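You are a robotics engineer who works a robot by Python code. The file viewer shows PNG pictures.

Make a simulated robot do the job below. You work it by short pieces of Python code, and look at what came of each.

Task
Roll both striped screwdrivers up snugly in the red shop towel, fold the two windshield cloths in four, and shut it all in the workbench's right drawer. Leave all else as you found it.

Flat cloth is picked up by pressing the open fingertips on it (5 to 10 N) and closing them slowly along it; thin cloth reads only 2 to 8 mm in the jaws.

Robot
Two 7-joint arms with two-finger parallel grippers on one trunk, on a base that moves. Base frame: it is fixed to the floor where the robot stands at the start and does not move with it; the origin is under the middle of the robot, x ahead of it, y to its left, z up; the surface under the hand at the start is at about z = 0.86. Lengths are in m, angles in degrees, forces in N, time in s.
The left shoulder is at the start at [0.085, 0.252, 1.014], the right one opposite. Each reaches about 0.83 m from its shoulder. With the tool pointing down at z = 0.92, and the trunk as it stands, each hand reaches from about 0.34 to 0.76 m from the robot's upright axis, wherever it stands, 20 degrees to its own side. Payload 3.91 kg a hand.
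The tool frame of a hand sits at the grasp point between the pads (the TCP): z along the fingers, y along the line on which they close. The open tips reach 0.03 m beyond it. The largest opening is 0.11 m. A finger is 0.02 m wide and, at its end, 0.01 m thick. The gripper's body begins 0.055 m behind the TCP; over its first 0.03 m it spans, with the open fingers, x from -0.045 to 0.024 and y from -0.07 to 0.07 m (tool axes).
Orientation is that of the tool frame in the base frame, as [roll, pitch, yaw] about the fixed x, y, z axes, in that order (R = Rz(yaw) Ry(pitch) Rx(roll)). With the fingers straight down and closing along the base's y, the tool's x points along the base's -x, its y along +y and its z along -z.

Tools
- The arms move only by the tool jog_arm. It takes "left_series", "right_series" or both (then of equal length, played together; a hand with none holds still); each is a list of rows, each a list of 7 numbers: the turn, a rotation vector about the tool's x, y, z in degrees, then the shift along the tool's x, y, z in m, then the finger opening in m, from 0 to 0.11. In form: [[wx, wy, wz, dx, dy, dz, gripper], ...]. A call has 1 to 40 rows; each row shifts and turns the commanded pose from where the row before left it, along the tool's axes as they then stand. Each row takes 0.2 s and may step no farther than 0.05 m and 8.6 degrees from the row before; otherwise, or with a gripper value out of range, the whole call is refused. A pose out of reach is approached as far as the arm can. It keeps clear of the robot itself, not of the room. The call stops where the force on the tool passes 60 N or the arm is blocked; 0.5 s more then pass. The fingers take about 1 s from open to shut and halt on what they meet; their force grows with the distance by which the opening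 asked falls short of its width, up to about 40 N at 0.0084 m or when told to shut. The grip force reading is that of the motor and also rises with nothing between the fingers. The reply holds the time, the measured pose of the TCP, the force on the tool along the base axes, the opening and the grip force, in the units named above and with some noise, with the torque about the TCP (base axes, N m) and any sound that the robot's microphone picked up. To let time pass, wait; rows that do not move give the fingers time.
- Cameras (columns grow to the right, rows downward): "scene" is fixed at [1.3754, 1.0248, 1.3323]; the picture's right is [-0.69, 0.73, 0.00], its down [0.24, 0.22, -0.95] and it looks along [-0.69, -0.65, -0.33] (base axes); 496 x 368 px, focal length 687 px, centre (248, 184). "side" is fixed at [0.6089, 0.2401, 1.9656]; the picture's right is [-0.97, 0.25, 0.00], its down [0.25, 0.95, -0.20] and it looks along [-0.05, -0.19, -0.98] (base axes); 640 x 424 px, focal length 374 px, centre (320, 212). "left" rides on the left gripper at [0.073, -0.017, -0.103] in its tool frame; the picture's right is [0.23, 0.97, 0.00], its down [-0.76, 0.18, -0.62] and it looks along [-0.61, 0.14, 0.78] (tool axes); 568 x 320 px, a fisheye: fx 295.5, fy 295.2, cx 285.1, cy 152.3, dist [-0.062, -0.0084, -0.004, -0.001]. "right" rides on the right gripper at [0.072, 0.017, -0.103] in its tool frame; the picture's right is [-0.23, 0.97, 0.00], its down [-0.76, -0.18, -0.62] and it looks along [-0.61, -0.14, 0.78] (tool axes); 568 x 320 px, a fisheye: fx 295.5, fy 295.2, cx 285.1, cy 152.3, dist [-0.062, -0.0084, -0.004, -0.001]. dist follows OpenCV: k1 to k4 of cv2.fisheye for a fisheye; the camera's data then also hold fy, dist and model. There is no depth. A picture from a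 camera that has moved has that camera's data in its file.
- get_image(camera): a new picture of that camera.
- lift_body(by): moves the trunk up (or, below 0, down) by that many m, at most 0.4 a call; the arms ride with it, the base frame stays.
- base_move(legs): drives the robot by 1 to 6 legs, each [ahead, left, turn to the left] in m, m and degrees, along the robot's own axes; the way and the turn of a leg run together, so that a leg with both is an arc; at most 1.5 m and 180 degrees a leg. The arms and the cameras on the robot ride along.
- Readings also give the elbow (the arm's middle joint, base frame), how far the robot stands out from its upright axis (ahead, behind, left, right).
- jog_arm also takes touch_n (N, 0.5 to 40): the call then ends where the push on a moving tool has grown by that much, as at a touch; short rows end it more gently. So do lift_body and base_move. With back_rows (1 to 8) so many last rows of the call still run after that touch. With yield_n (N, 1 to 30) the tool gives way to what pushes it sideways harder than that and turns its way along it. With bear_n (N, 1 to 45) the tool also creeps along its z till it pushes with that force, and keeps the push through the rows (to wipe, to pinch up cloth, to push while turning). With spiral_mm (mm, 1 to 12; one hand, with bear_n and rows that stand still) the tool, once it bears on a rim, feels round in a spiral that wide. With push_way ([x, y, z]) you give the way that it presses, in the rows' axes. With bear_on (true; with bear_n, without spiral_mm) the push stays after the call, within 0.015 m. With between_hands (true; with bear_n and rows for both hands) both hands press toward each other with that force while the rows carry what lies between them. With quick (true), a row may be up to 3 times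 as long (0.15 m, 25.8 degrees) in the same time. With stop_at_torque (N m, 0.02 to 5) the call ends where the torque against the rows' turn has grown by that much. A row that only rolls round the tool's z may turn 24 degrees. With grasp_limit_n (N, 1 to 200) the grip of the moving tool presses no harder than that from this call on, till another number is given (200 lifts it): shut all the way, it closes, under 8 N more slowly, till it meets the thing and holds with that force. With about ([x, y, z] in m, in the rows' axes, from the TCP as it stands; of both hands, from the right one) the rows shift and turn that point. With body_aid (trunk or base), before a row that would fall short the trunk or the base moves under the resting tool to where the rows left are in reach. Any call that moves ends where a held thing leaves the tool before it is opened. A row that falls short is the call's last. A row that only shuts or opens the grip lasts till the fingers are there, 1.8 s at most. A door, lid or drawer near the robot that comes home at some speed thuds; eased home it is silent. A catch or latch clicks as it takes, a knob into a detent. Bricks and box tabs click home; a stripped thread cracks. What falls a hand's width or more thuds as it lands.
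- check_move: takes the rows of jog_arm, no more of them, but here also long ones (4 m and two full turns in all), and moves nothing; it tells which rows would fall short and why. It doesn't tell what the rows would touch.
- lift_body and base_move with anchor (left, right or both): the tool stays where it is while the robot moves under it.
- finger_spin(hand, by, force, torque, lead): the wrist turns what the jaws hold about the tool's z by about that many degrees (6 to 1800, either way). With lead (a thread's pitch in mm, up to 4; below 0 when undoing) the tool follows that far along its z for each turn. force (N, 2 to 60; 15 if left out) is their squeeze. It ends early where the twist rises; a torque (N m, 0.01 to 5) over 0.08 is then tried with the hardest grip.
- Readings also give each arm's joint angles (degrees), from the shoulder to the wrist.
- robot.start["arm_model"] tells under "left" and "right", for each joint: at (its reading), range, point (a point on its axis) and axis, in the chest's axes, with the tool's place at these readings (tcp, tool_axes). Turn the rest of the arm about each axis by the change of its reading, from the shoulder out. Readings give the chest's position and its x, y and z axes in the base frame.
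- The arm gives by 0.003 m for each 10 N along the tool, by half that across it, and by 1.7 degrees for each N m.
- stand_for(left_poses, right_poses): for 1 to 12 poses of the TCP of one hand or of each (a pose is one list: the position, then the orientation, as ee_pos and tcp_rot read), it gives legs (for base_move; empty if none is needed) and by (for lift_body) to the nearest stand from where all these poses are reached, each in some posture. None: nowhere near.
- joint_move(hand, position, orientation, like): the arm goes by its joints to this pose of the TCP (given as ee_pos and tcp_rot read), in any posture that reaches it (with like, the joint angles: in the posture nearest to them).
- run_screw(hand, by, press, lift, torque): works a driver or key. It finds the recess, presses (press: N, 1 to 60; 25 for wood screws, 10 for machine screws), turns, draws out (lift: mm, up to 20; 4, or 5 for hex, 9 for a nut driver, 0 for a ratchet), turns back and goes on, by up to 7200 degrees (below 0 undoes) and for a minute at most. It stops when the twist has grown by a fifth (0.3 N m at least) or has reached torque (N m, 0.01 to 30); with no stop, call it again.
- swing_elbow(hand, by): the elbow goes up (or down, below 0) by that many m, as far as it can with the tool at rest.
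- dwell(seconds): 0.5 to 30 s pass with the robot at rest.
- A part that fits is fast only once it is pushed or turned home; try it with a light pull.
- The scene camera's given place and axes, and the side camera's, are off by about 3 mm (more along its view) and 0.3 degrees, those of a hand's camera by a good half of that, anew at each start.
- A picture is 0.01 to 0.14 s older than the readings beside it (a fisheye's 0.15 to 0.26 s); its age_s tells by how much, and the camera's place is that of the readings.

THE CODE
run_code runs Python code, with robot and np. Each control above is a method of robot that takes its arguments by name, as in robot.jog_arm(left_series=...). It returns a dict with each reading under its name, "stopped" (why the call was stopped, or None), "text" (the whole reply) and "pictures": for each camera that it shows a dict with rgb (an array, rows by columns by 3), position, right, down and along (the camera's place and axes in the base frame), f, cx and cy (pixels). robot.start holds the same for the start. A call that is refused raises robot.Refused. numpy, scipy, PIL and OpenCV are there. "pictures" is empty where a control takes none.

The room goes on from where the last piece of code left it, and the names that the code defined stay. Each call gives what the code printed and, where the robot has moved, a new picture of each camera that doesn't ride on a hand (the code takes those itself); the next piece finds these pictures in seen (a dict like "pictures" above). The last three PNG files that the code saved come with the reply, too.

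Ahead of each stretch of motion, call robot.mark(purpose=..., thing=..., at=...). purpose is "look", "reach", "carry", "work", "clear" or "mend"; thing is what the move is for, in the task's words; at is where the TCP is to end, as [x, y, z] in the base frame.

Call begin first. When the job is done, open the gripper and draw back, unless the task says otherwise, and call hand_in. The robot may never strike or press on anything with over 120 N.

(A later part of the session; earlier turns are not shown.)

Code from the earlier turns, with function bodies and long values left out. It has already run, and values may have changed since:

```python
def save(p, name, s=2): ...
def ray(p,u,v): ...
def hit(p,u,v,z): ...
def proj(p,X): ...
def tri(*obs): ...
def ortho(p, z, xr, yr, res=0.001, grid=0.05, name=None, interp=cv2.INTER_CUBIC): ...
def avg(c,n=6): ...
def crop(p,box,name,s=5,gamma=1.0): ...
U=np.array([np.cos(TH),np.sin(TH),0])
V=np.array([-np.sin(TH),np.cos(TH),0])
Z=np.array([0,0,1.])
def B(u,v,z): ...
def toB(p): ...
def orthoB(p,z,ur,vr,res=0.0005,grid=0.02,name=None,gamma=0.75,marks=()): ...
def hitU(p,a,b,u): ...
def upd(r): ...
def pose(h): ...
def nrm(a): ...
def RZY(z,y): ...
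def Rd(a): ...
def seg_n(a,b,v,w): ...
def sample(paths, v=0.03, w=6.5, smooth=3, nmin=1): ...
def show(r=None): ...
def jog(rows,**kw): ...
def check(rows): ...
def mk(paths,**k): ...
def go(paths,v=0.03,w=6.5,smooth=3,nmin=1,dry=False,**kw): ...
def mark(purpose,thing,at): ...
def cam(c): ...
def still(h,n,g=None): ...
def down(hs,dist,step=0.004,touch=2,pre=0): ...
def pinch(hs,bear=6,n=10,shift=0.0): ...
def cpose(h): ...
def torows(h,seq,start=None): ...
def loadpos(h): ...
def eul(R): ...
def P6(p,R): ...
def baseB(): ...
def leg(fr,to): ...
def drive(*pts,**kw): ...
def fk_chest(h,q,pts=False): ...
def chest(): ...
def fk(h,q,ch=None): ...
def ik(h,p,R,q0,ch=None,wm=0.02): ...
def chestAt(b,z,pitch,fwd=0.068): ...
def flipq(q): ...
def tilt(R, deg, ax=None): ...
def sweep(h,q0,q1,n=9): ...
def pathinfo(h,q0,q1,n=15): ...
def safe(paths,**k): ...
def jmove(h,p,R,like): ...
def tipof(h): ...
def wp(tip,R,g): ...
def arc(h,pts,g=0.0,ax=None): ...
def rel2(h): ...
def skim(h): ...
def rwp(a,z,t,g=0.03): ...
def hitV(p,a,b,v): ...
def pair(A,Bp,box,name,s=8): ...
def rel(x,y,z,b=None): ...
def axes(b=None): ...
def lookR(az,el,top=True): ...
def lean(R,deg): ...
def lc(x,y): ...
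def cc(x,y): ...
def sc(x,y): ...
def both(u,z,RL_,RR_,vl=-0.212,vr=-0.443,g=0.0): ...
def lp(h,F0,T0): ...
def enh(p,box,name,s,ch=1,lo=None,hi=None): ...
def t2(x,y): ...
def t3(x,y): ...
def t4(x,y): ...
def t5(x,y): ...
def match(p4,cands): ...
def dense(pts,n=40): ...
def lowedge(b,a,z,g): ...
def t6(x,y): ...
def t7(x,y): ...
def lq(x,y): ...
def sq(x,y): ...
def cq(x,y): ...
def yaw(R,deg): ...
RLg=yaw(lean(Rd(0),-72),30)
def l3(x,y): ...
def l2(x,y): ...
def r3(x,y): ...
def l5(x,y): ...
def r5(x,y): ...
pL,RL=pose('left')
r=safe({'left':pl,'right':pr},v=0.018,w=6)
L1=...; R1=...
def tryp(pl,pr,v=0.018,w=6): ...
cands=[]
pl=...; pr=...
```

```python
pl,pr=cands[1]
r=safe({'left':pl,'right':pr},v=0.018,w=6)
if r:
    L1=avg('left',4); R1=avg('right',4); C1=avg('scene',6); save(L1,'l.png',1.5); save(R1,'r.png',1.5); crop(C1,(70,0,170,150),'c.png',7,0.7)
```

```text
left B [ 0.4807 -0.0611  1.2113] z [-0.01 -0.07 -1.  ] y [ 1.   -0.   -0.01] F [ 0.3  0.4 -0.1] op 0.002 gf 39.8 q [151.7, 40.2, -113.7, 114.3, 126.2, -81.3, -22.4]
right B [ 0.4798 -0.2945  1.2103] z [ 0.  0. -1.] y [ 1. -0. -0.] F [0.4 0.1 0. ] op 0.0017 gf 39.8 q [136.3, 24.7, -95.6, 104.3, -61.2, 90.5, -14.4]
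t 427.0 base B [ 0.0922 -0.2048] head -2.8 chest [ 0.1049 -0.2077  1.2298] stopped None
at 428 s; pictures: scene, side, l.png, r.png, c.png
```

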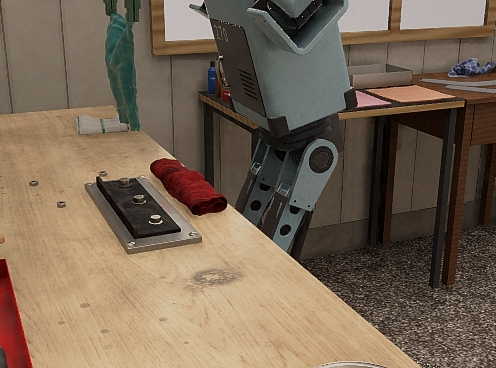

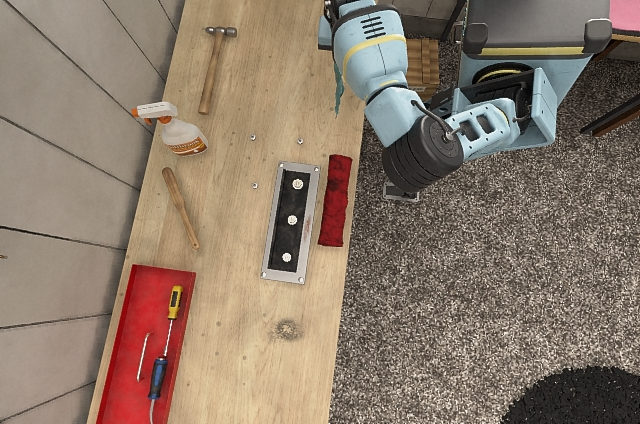

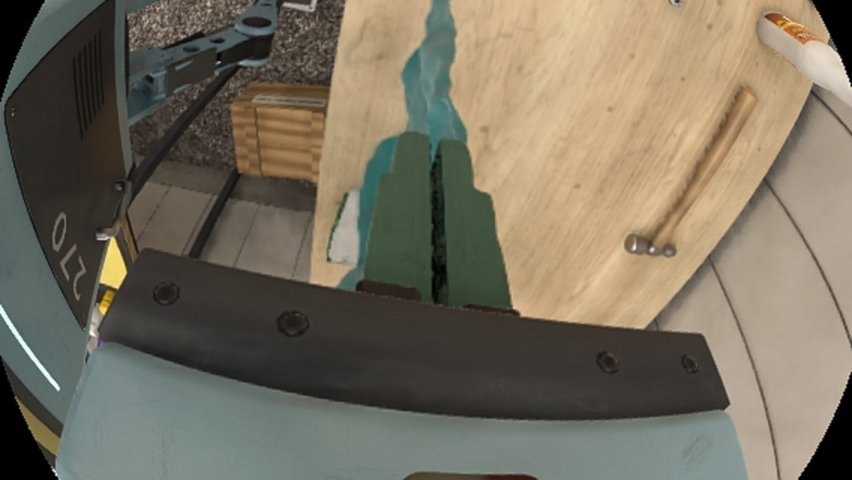

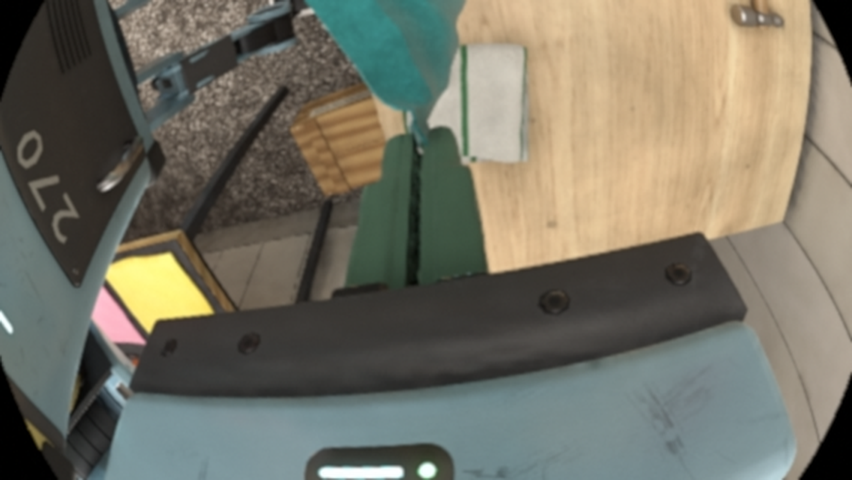

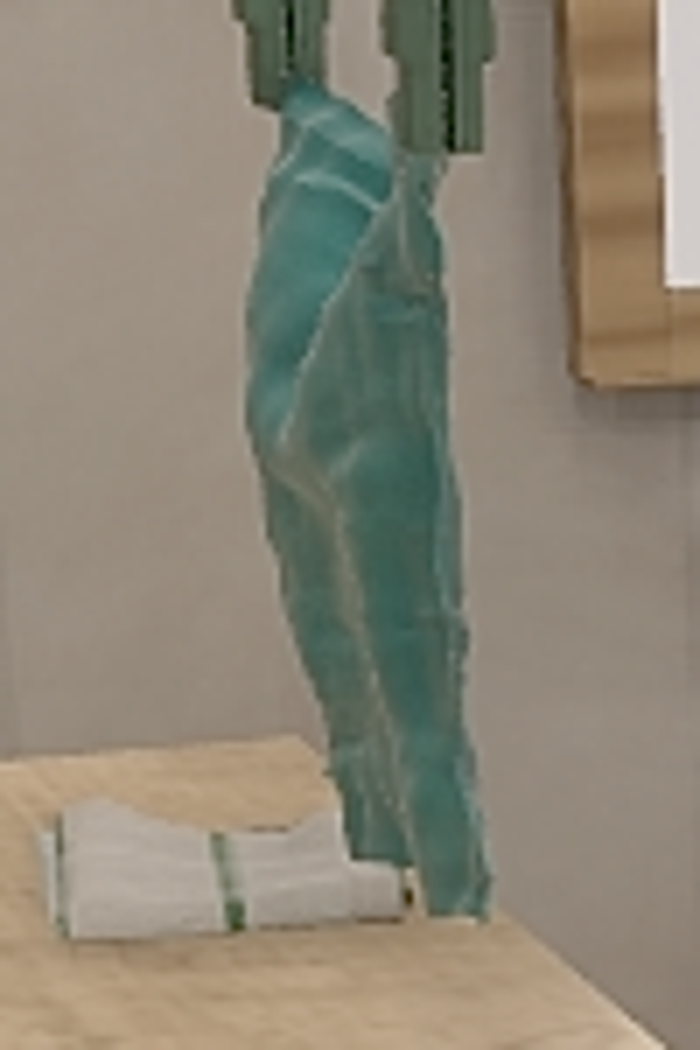

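```python
pL,RL=pose('left'); d=RL.inv().apply(V)*0.003
r=jog({'left':[[0,0,0,*[float(x) for x in d],0.0] for _ in range(12)]},touch_n=1.5); show(r)
print(np.linalg.norm(tipof('left')-tipof('right')))
L1=avg('left',4); R1=avg('right',4); C1=avg('scene',6); save(L1,'l.png',1.5); save(R1,'r.png',1.5); crop(C1,(70,0,170,150),'c.png',7,0.7)
```

```text
left B [ 0.4807 -0.0262  1.2102] z [-0.01 -0.07 -1.  ] y [ 1.   -0.   -0.01] F [-0.1 -0.7 -0.2] op 0.002 gf 40.1 q [148.8, 46.9, -111.0, 115.8, 123.0, -85.5, -24.2]
right B [ 0.48   -0.2937  1.2101] z [ 0.  0. -1.] y [ 1. -0.  0.] F [ 0.4  1.2 -0.1] op 0.0017 gf 40.1 q [135.9, 24.7, -95.8, 104.3, -61.3, 90.2, -14.4]
t 431.6 base B [ 0.0922 -0.2047] head -2.8 chest [ 0.1038 -0.2075  1.2313] stopped stopped in row 12 (left hand): the force on the tool changed by as much as was asked; the commanded pose now lies on the row's line, as far along as the tool got
0.2653402844124731
at 432 s; pictures: scene, side, l.png, r.png, c.png
```

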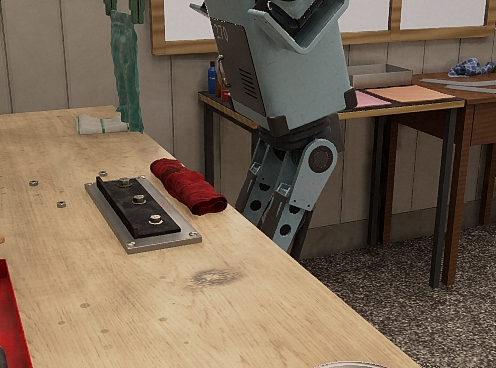

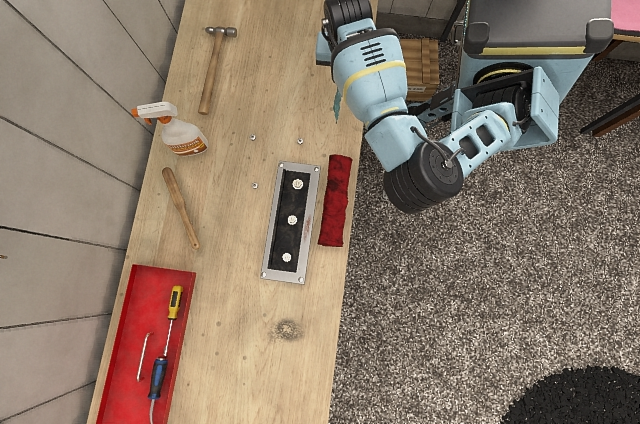

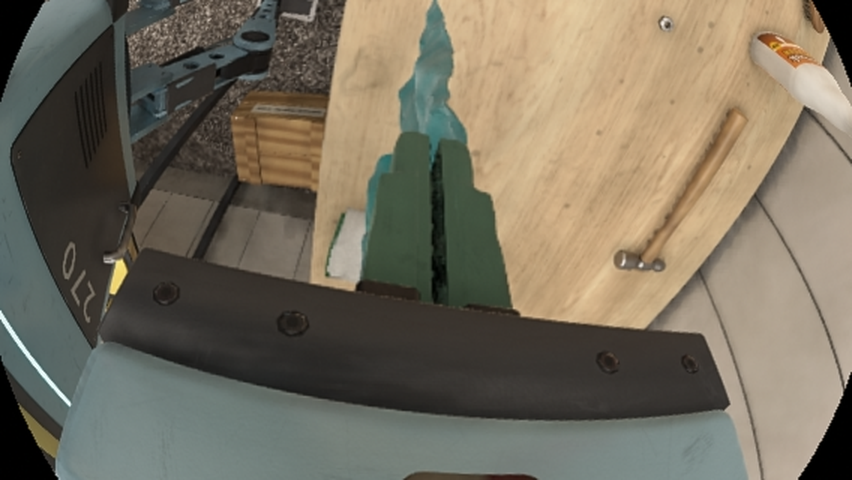

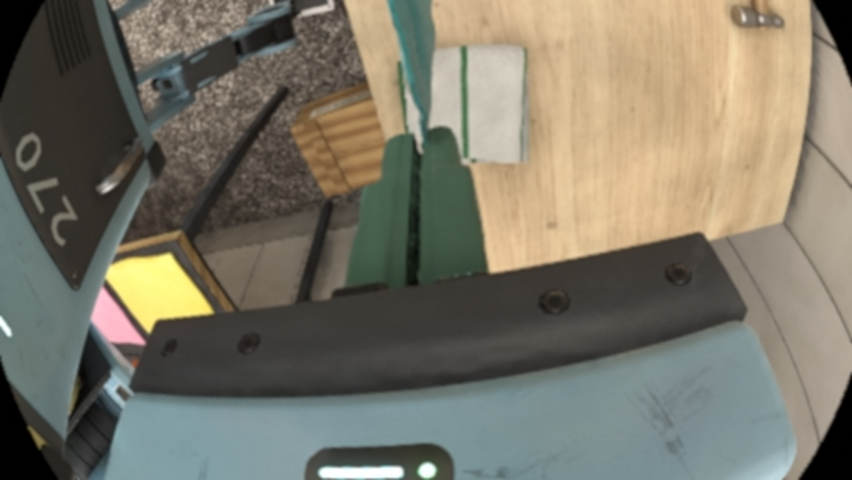

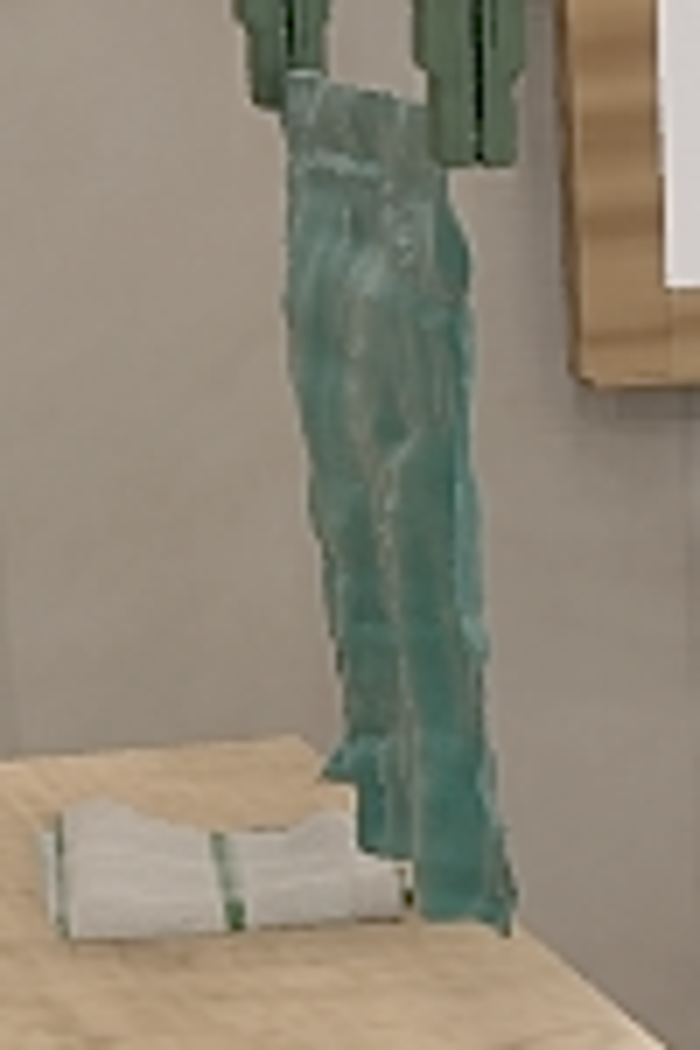

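```python
Lv2=lean(Rd(0),-4); Rv2=Rd(0)
def bt(u,z,t,ur=None): return wp(B(u,-0.035,z),tilt(Lv2,t),0.0),wp(B(u if ur is None else ur,-0.297,z),tilt(Rv2,t),0.0)
W=[bt(0.39,1.16,5),bt(0.362,1.11,10),bt(0.365,1.055,10),bt(0.42,0.995,15),bt(0.50,0.95,18),bt(0.57,0.932,14),bt(0.655,0.93,4)]
mark('work','teal windshield cloth (lay it out)',W[-1][0][0])
r=safe({'left':[w_[0] for w_ in W],'right':[w_[1] for w_ in W]},v=[0.02,0.018,0.018,0.018,0.016,0.015,0.015],w=6)
if r:
    L1=avg('left',4); R1=avg('right',4); C1=avg('scene',6); S1=avg('side',6); crop(C1,(30,70,190,190),'c.png',6,0.7)
    orthoB(S1,0.862,(0.38,0.75),(-0.42,0.05),res=0.0005,grid=0.05,name='s.png',gamma=0.9); save(L1,'l.png',2); save(R1,'r.png',2)
```

```text
left B [ 0.6574 -0.0312  0.9606] z [-0.06 -0.07 -1.  ] y [ 1.   -0.   -0.06] F [0.1 0.5 0.3] op 0.002 gf 39.7 q [114.4, 28.3, -120.3, 75.5, 111.3, -67.2, -47.4]
right B [ 0.657  -0.2968  0.9596] z [-0.07 -0.   -1.  ] y [ 1.    0.   -0.07] F [ 0.4  0.2 -0.3] op 0.0017 gf 39.6 q [106.4, 7.6, -108.7, 58.4, -76.1, 77.7, -44.4]
t 438.8 base B [ 0.0922 -0.2047] head -2.8 chest [ 0.1036 -0.2073  1.2317] stopped None
at 439 s; pictures: scene, side, s.png, l.png, r.png
```

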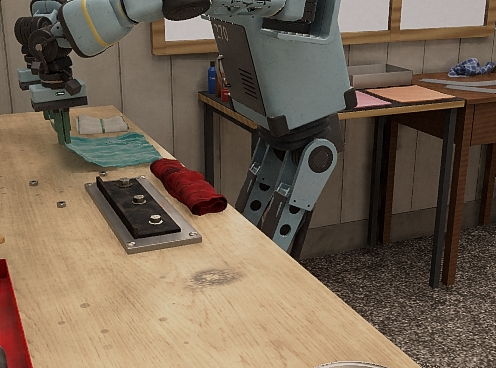

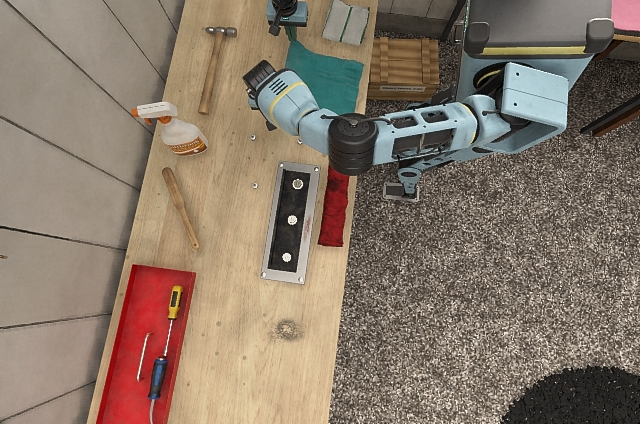

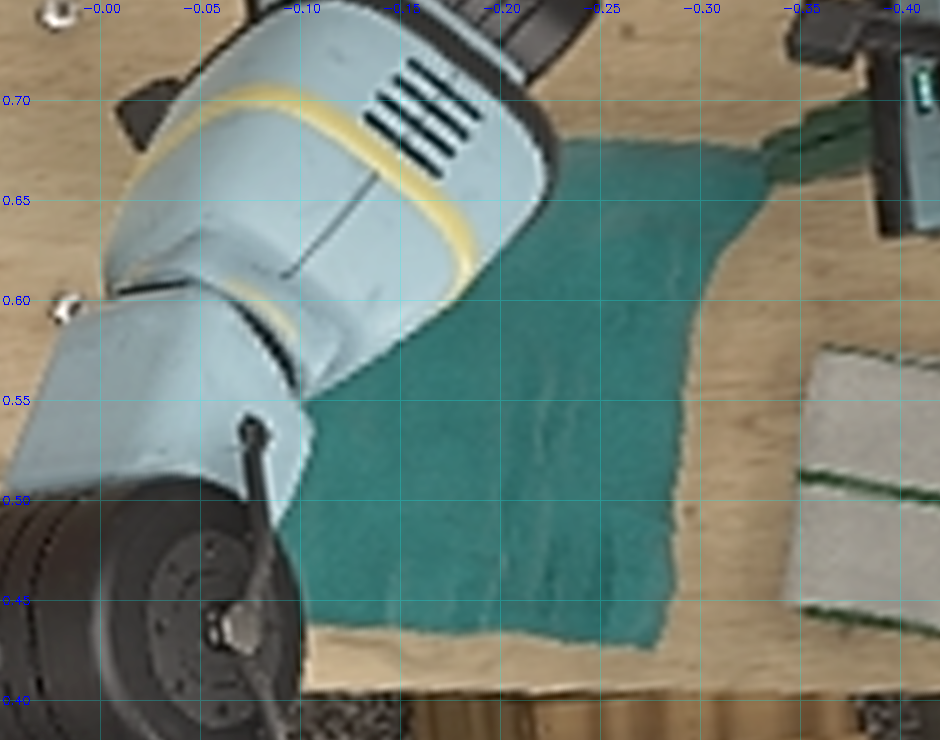

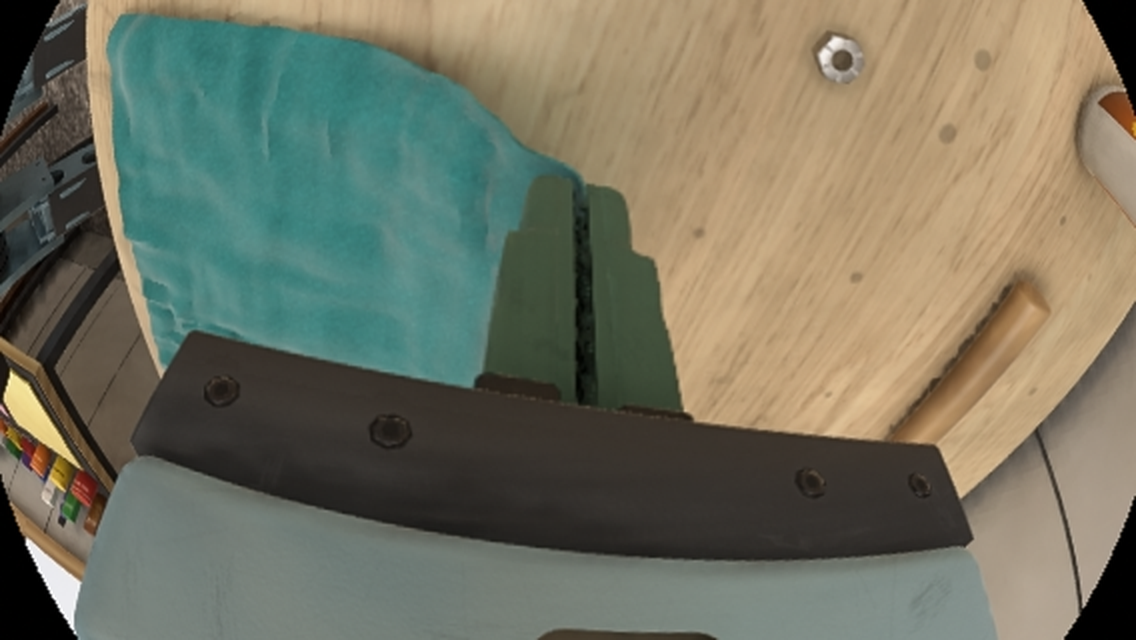

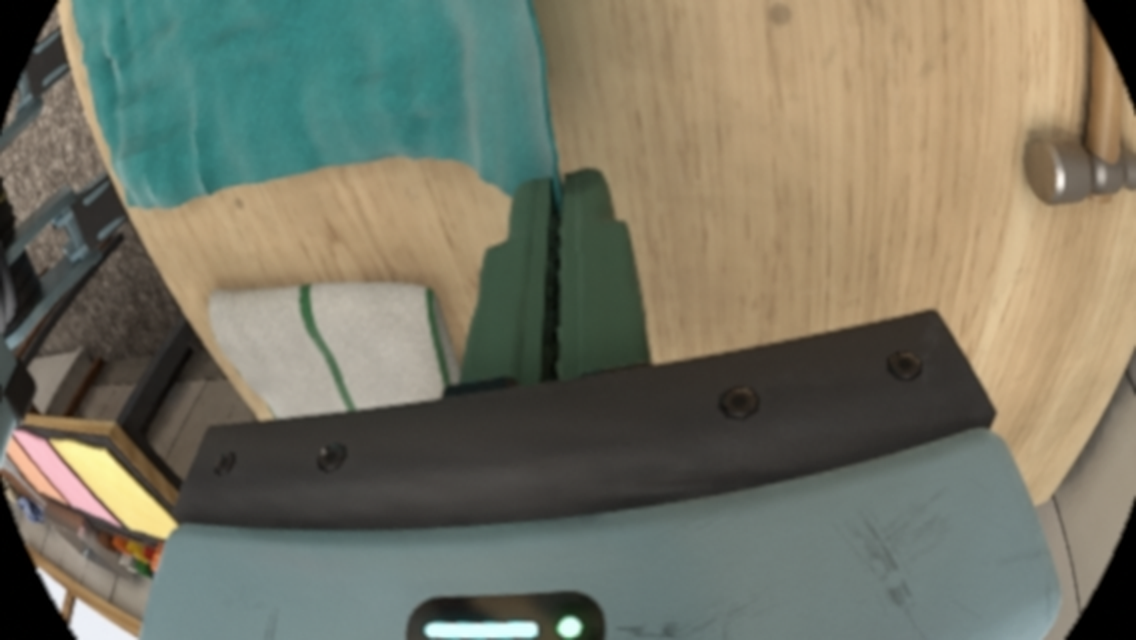

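```python
orthoB(L1,0.863,(0.38,0.70),(-0.25,0.04),res=0.0004,grid=0.02,name='l.png',gamma=1.0)
orthoB(R1,0.866,(0.38,0.70),(-0.38,-0.16),res=0.0004,grid=0.02,name='r.png',gamma=1.0)
crop(C1,(30,70,190,190),'c.png',6,0.7)
print('BL',toB(hit(L1,60,7.5,0.863)),toB(hit(L1,54,22,0.863)),'BR',toB(hit(R1,64,103,0.866)))
print(toB(tipof('left')),toB(tipof('right')))
```

```text
BL [ 0.4303 -0.0141  0.863 ] [ 0.4195 -0.0295  0.863 ] BR [ 0.4177 -0.2709  0.866 ]
[ 0.6555 -0.0333  0.9307] [ 0.655  -0.2968  0.9297]
at 439 s; pictures: l.png, r.png, c.png
```

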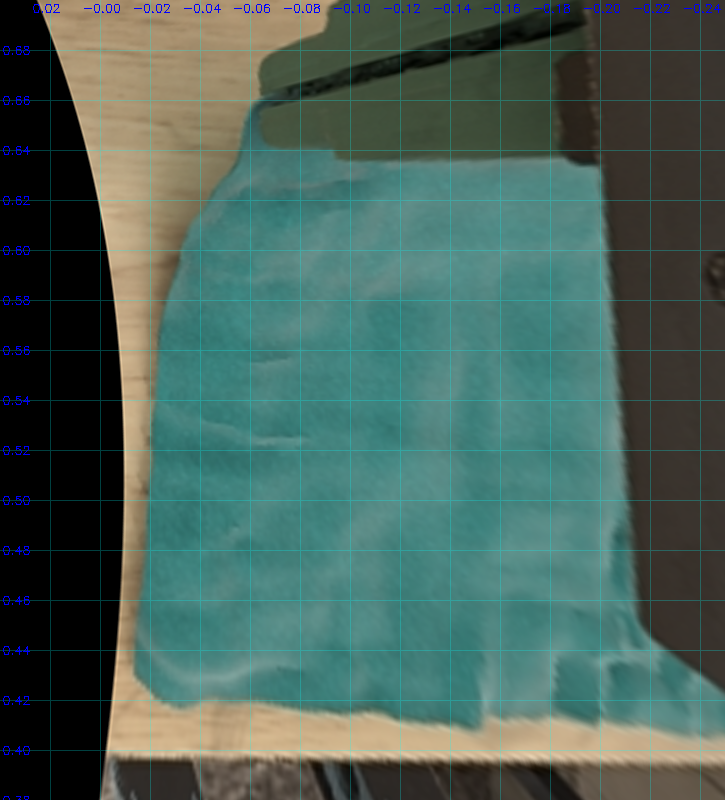

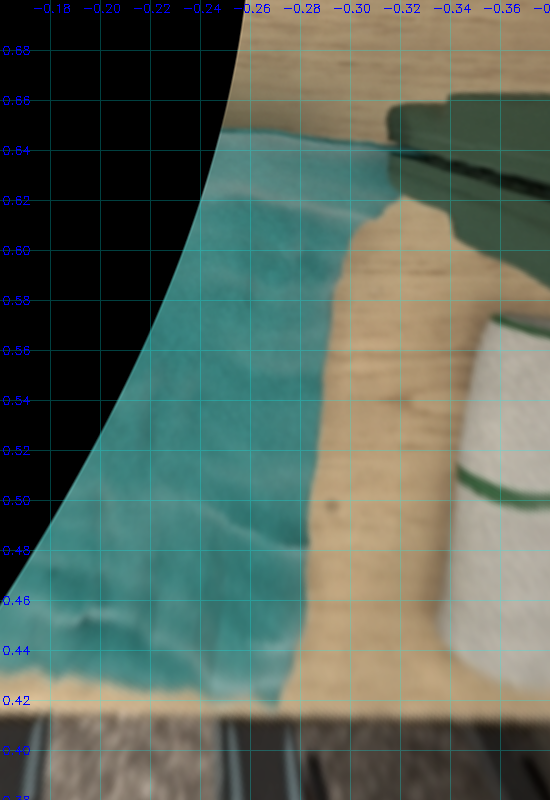

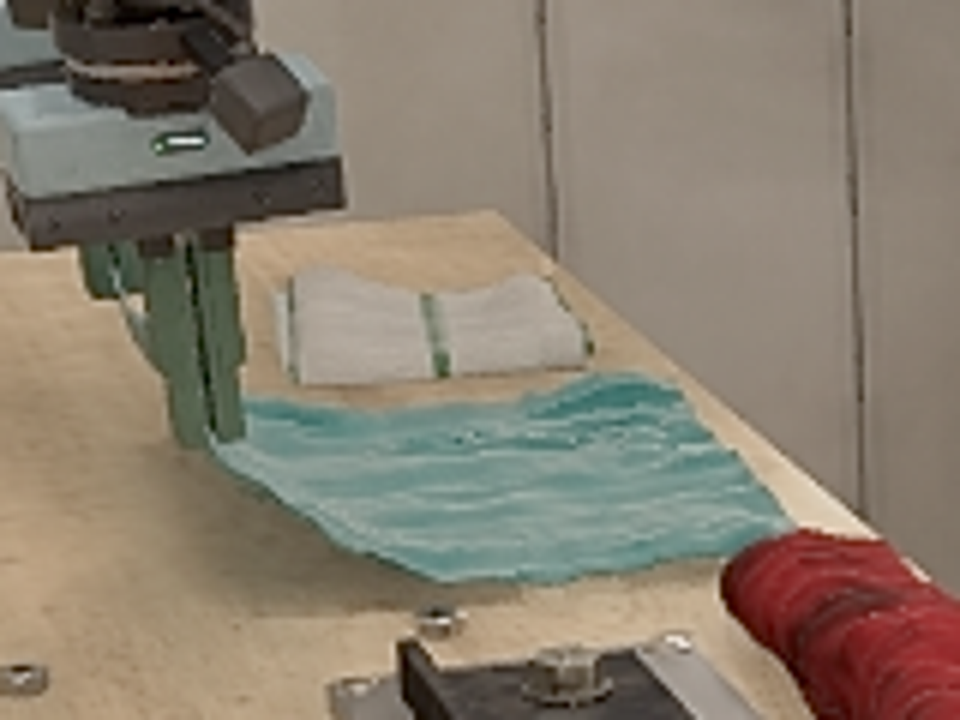

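```python
def bt2(u,z,t,vl,du=0.0): return wp(B(u,vl,z),tilt(Lv2,t),0.0),wp(B(u+du,vl-0.261,z),tilt(Rv2,t),0.0)
W=[bt2(0.625,0.95,-5,-0.028),bt2(0.595,0.953,-13,-0.022,-0.002),bt2(0.558,0.946,-22,-0.017,-0.004),bt2(0.508,0.92,-32,-0.013,-0.005),bt2(0.468,0.89,-40,-0.012,-0.005)]
mark('work','teal windshield cloth (first fold)',B(0.427,-0.01,0.897))
r=safe({'left':[w_[0] for w_ in W],'right':[w_[1] for w_ in W]},v=0.013,w=6)
if r:
    L1=avg('left',4); R1=avg('right',6); C1=avg('scene',6); S1=avg('side',6)
    orthoB(L1,0.864,(0.38,0.66),(-0.2,0.04),res=0.0004,grid=0.02,name='l.png',gamma=0.9)
    orthoB(R1,0.862,(0.38,0.66),(-0.38,-0.16),res=0.0004,grid=0.02,name='r.png',gamma=0.9)
    orthoB(S1,0.864,(0.38,0.66),(-0.36,0.06),res=0.0005,grid=0.02,name='s.png',gamma=0.9)
```

```text
left B [ 0.4481 -0.0115  0.9138] z [ 0.64 -0.07 -0.77] y [0.77 0.   0.64] F [0.2 0.2 0.3] op 0.002 gf 40.4 q [97.1, 53.2, -125.4, 143.7, 11.2, -79.0, 21.3]
right B [ 0.4438 -0.2729  0.9135] z [ 0.64  0.   -0.77] y [0.77 0.   0.64] F [0.4 0.2 0. ] op 0.0017 gf 40.0 q [108.9, 8.4, -128.9, 129.6, -146.2, 84.7, 44.5]
t 443.6 base B [ 0.0922 -0.2047] head -2.8 chest [ 0.1037 -0.2073  1.2313] stopped None
at 444 s; pictures: scene, side, l.png, r.png, s.png
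```

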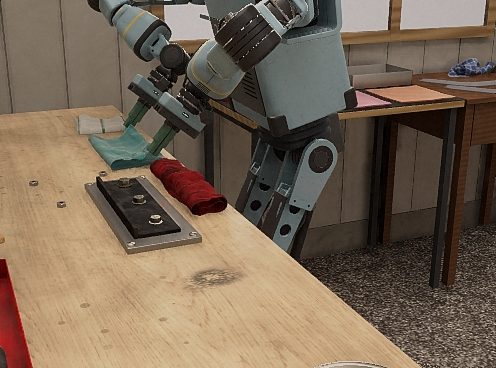

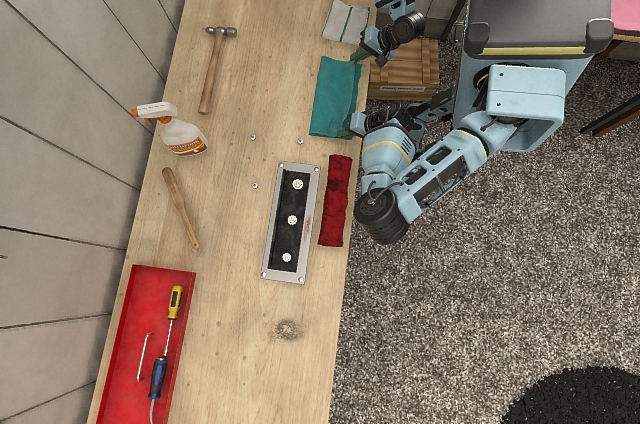

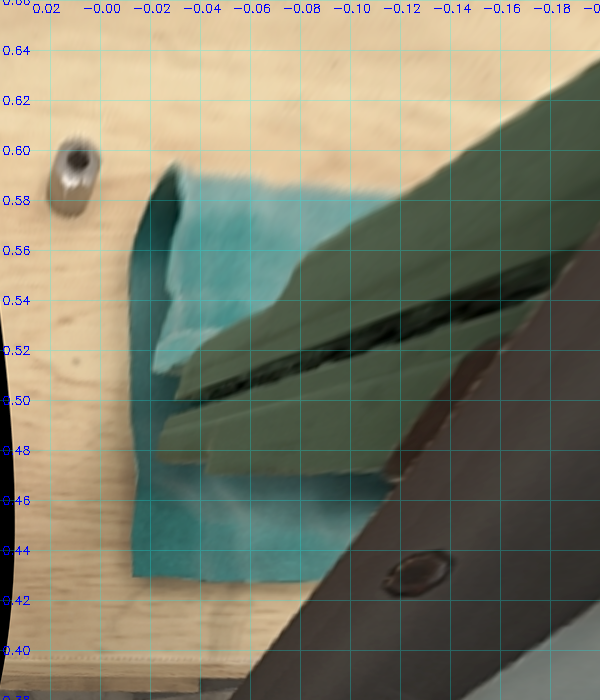

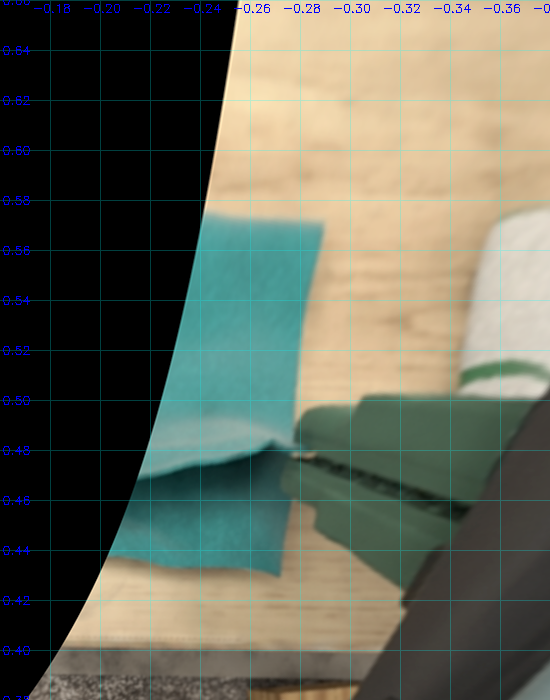

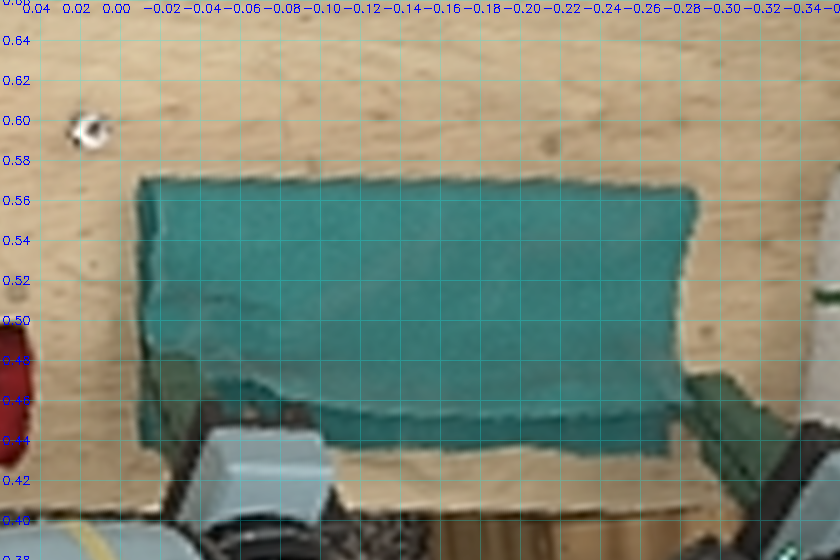

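```python
RLe=tilt(Lv2,-42); RRe=tilt(Rv2,-42)
tl=B(0.446,-0.012,0.874); tr=B(0.441,-0.266,0.876)
r=safe({'left':[wp(tl,RLe,0)],'right':[wp(tr,RRe,0)]},v=0.008,w=5,smooth=2)
mark('clear','teal windshield cloth',B(0.41,-0.01,0.96))
dl=RLe.apply([0,0,1]); dr=RRe.apply([0,0,1])
pl=[wp(tl+0.002*Z,RLe,0.016),wp(tl+0.002*Z-0.025*dl,RLe,0.016),wp(B(0.435,-0.012,0.93),tilt(Lv2,-32),0.02)]
pr=[wp(tr+0.002*Z,RRe,0.016),wp(tr+0.002*Z-0.025*dr,RRe,0.016),wp(B(0.435,-0.28,0.93),tilt(Rv2,-32),0.02)]
r=safe({'left':pl,'right':pr},v=[0.002,0.008,0.014],w=5,smooth=2)
if r:
    L1=avg('left',4); R1=avg('right',6); C1=avg('scene',6); S1=avg('side',6)
    orthoB(L1,0.864,(0.38,0.66),(-0.2,0.04),res=0.0004,grid=0.02,name='l.png',gamma=0.9)
    orthoB(R1,0.862,(0.38,0.66),(-0.38,-0.16),res=0.0004,grid=0.02,name='r.png',gamma=0.9)
    orthoB(S1,0.864,(0.38,0.66),(-0.36,0.06),res=0.0005,grid=0.02,name='s.png',gamma=0.9)
```

```text
NOT RUN: left hand would fall short: row 4 (row 4: joint 4 at its end (1 is at the shoulder); short by 0.008 m and 1.0 degrees; the last pose is in reach with the trunk moved by -0.45 m; with body_aid the robot looks for a place from which the rows are in reach)
NOT RUN: left hand would fall short: row 7, 14, 15, 16, 17, 18, 19, 20, 21 (row 7: joint 4 at its end (1 is at the shoulder); short by 0.003 m and 0.0 degrees; the last pose is in reach with the trunk moved by -0.35 m; with body_aid the robot looks for a place from which the rows are in reach)
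at 444 s; pictures: scene, side
```

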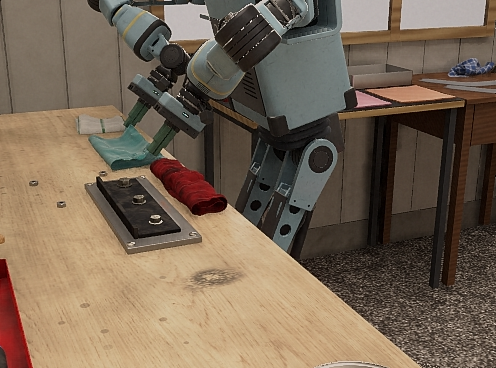

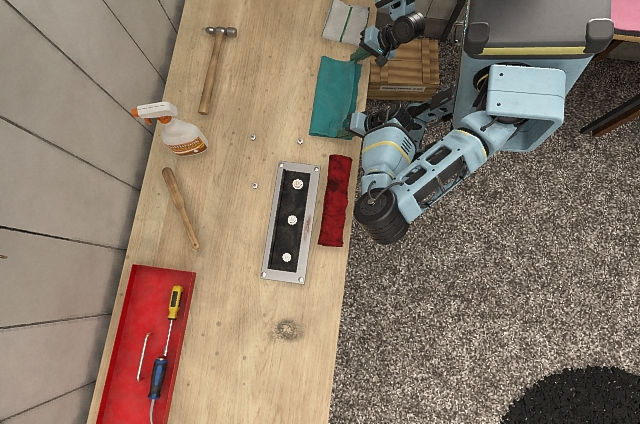

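```python
RLe=tilt(Lv2,-30); RRe=tilt(Rv2,-40)
tl=B(0.447,-0.012,0.872); tr=B(0.441,-0.266,0.876)
dl=RLe.apply([0,0,1]); dr=RRe.apply([0,0,1])
pl=[wp(tl+0.002*Z,RLe,0.016),wp(tl+0.002*Z-0.025*dl,tilt(Lv2,-25),0.016),wp(B(0.437,-0.012,0.93),tilt(Lv2,-12),0.02)]
pr=[wp(tr+0.002*Z,RRe,0.016),wp(tr+0.002*Z-0.025*dr,RRe,0.016),wp(B(0.435,-0.285,0.93),tilt(Rv2,-28),0.02)]
t=check(mk({'left':[wp(tl,RLe,0)]+pl,'right':[wp(tr,RRe,0)]+pr},v=0.008,w=5)); print(t)
if 'every row is in reach' in t:
    mark('work','teal windshield cloth (first fold, set down)',wp(tl,RLe,0)[0])
    r=safe({'left':[wp(tl,RLe,0)],'right':[wp(tr,RRe,0)]},v=0.008,w=5,smooth=2)
    mark('clear','teal windshield cloth',pl[-1][0])
    r=r and safe({'left':pl,'right':pr},v=[0.002,0.008,0.014],w=5,smooth=2)
    if r:
        L1=avg('left',4); R1=avg('right',6); C1=avg('scene',6); S1=avg('side',6)
        orthoB(L1,0.864,(0.38,0.66),(-0.2,0.04),res=0.0004,grid=0.02,name='l.png',gamma=0.9)
        orthoB(R1,0.862,(0.38,0.66),(-0.38,-0.16),res=0.0004,grid=0.02,name='r.png',gamma=0.9)
        orthoB(S1,0.864,(0.38,0.66),(-0.36,0.06),res=0.0005,grid=0.02,name='s.png',gamma=0.9)
```

```text
left hand would fall short: row 7, 8 (row 7: joint 4 at its end (1 is at the shoulder); short by 0.007 m and 1.0 degrees; another posture of the arm reaches the last pose; with body_aid the robot looks for a place from which the rows are in reach)
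at 444 s; pictures: scene, side
```

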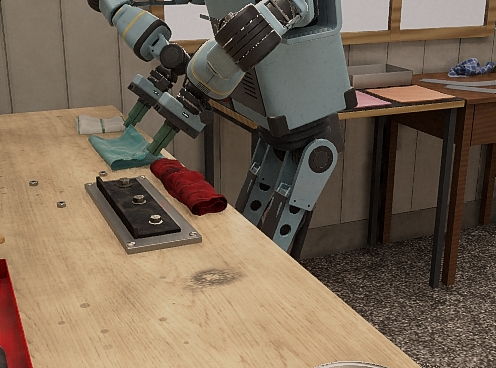

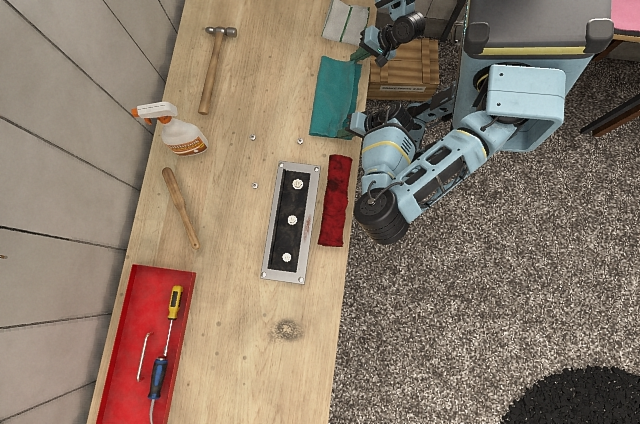

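```python
ok=False
for t0,t1,t2,ln in[(-26,-16,-5,-4),(-24,-14,-3,0),(-20,-10,0,0)]:
    Lx=lean(Rd(0),ln); RLe=tilt(Lx,t0); tl=B(0.447,-0.012,0.871); dl=RLe.apply([0,0,1])
    pl=[wp(tl+0.002*Z,RLe,0.016),wp(tl+0.02*Z-0.018*U,tilt(Lx,t1),0.016),wp(B(0.435,-0.012,0.93),tilt(Lx,t2),0.02)]
    t=check(mk({'left':[wp(tl,RLe,0)]+pl,'right':[wp(tr,RRe,0)]+pr},v=0.008,w=5)); print(t0,t[:160])
    if 'every row is in reach' in t: ok=True; break
if ok:
    mark('work','teal windshield cloth (first fold, set down)',wp(tl,RLe,0)[0])
    r=safe({'left':[wp(tl,RLe,0)],'right':[wp(tr,RRe,0)]},v=0.008,w=5,smooth=2)
    mark('clear','teal windshield cloth',pl[-1][0])
    r=r and safe({'left':pl,'right':pr},v=[0.002,0.008,0.014],w=5,smooth=2)
    if r:
        L1=avg('left',4); R1=avg('right',6); C1=avg('scene',6); S1=avg('side',6)
        orthoB(L1,0.864,(0.38,0.66),(-0.2,0.04),res=0.0004,grid=0.02,name='l.png',gamma=0.9)
        orthoB(R1,0.862,(0.38,0.66),(-0.38,-0.16),res=0.0004,grid=0.02,name='r.png',gamma=0.9)
        orthoB(S1,0.864,(0.38,0.66),(-0.36,0.06),res=0.0005,grid=0.02,name='s.png',gamma=0.9)
```

```text
-26 every row is in reach
left B [ 0.435  -0.0104  0.8989] z [ 0.45 -0.07 -0.89] y [ 0.89 -0.    0.45] F [1.8 0.8 5.4] op 0.002 gf 39.7 q [99.8, 53.8, -123.8, 141.3, 28.3, -71.6, 15.7]
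right B [ 0.4212 -0.2666  0.8993] z [ 0.64  0.   -0.77] y [ 0.77 -0.    0.64] F [ 0.4 -0.2  0.1] op 0.0017 gf 40.1 q [105.4, 5.6, -129.7, 130.1, -147.9, 88.6, 47.4]
t 445.1 base B [ 0.0922 -0.2047] head -2.8 chest [ 0.1037 -0.2075  1.2314] stopped None
left B [ 0.4311 -0.0097  0.96  ] z [ 0.08 -0.07 -0.99] y [ 1.   -0.    0.08] F [0.2 0.4 0.2] op 0.0191 gf 0.0 q [115.1, 55.1, -118.1, 136.5, 74.7, -67.7, -4.2]
right B [ 0.4206 -0.2846  0.9562] z [ 0.48  0.   -0.88] y [ 0.88 -0.    0.48] F [ 0.3  0.  -0.1] op 0.0195 gf 0.1 q [114.7, 15.4, -120.5, 135.5, -129.5, 79.4, 36.4]
t 447.3 base B [ 0.0922 -0.2047] head -2.8 chest [ 0.1039 -0.2075  1.2312] stopped None
at 447 s; pictures: scene, side, l.png, r.png, s.png
```

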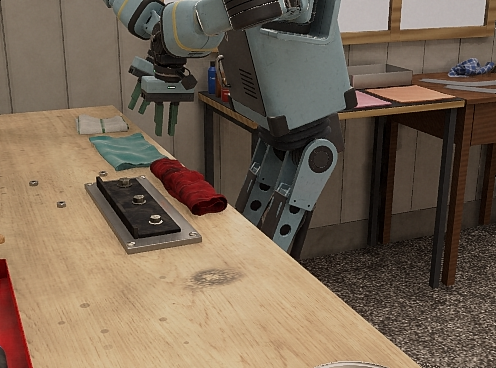

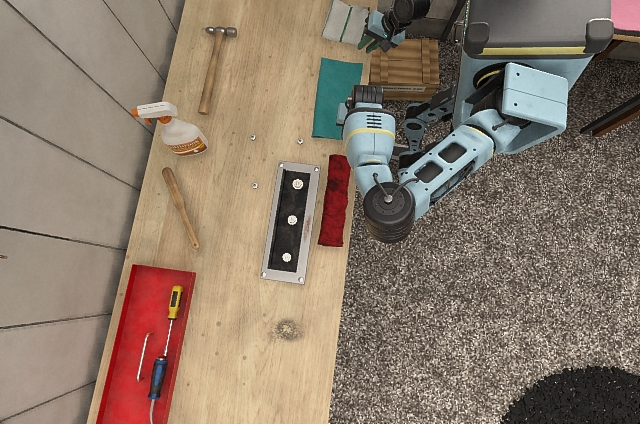

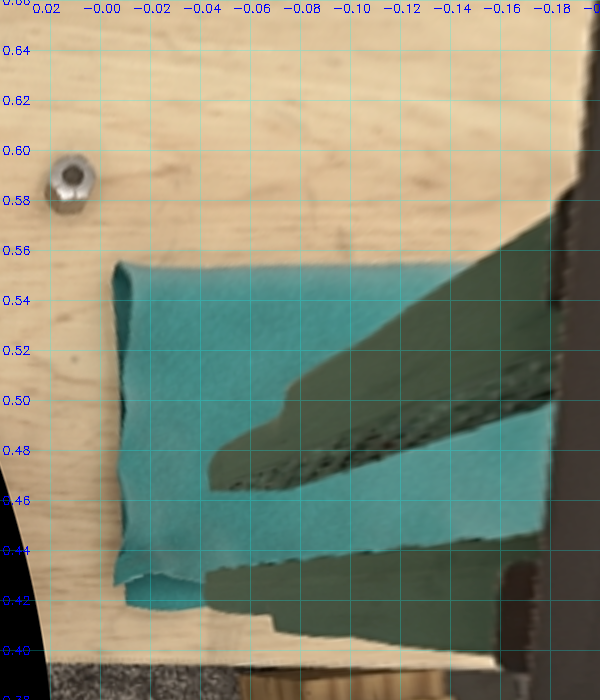

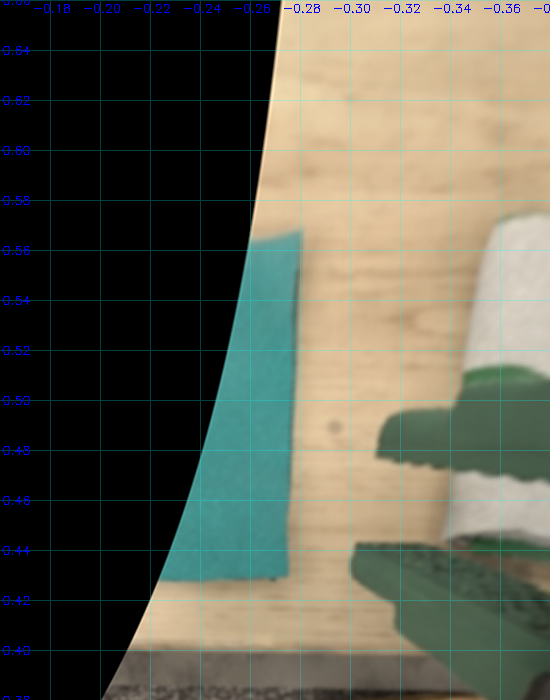

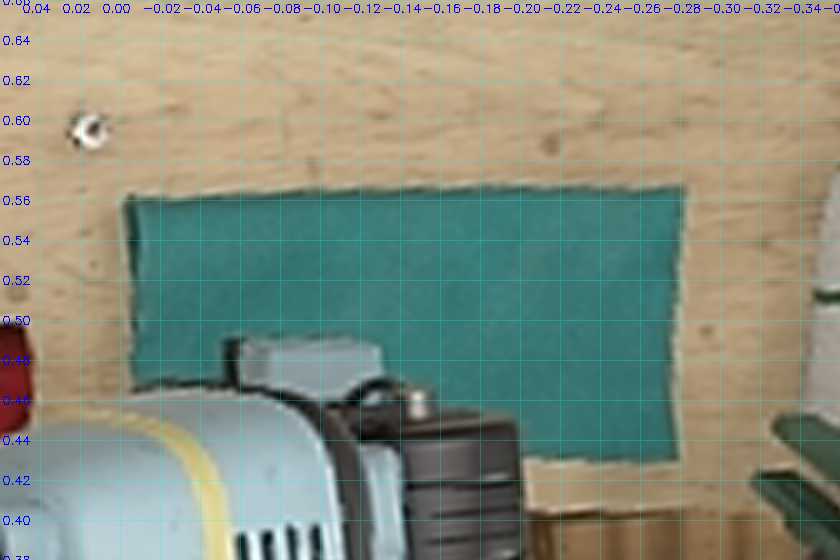

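```python
S1=avg('side',4); C1=avg('scene',4)
orthoB(S1,0.865,(0.36,0.70),(-0.56,0.40),0.001,0.05,'o_side.png',gamma=0.8)
save(C1,'scene.png',2)
save(S1,'side.png',2)
show()
```

```text
left B [ 0.4311 -0.0097  0.96  ] z [ 0.08 -0.07 -0.99] y [ 1.   -0.    0.08] F [0.2 0.4 0.2] op 0.0191 gf 0.0 q [115.1, 55.1, -118.1, 136.5, 74.7, -67.7, -4.2]
right B [ 0.4206 -0.2846  0.9562] z [ 0.48  0.   -0.88] y [ 0.88 -0.    0.48] F [ 0.3  0.  -0.1] op 0.0195 gf 0.1 q [114.7, 15.4, -120.5, 135.5, -129.5, 79.4, 36.4]
t 447.3 base B [ 0.0922 -0.2047] head -2.8 chest [ 0.1039 -0.2075  1.2312] stopped None
at 447 s; pictures: o_side.png, scene.png, side.png
```

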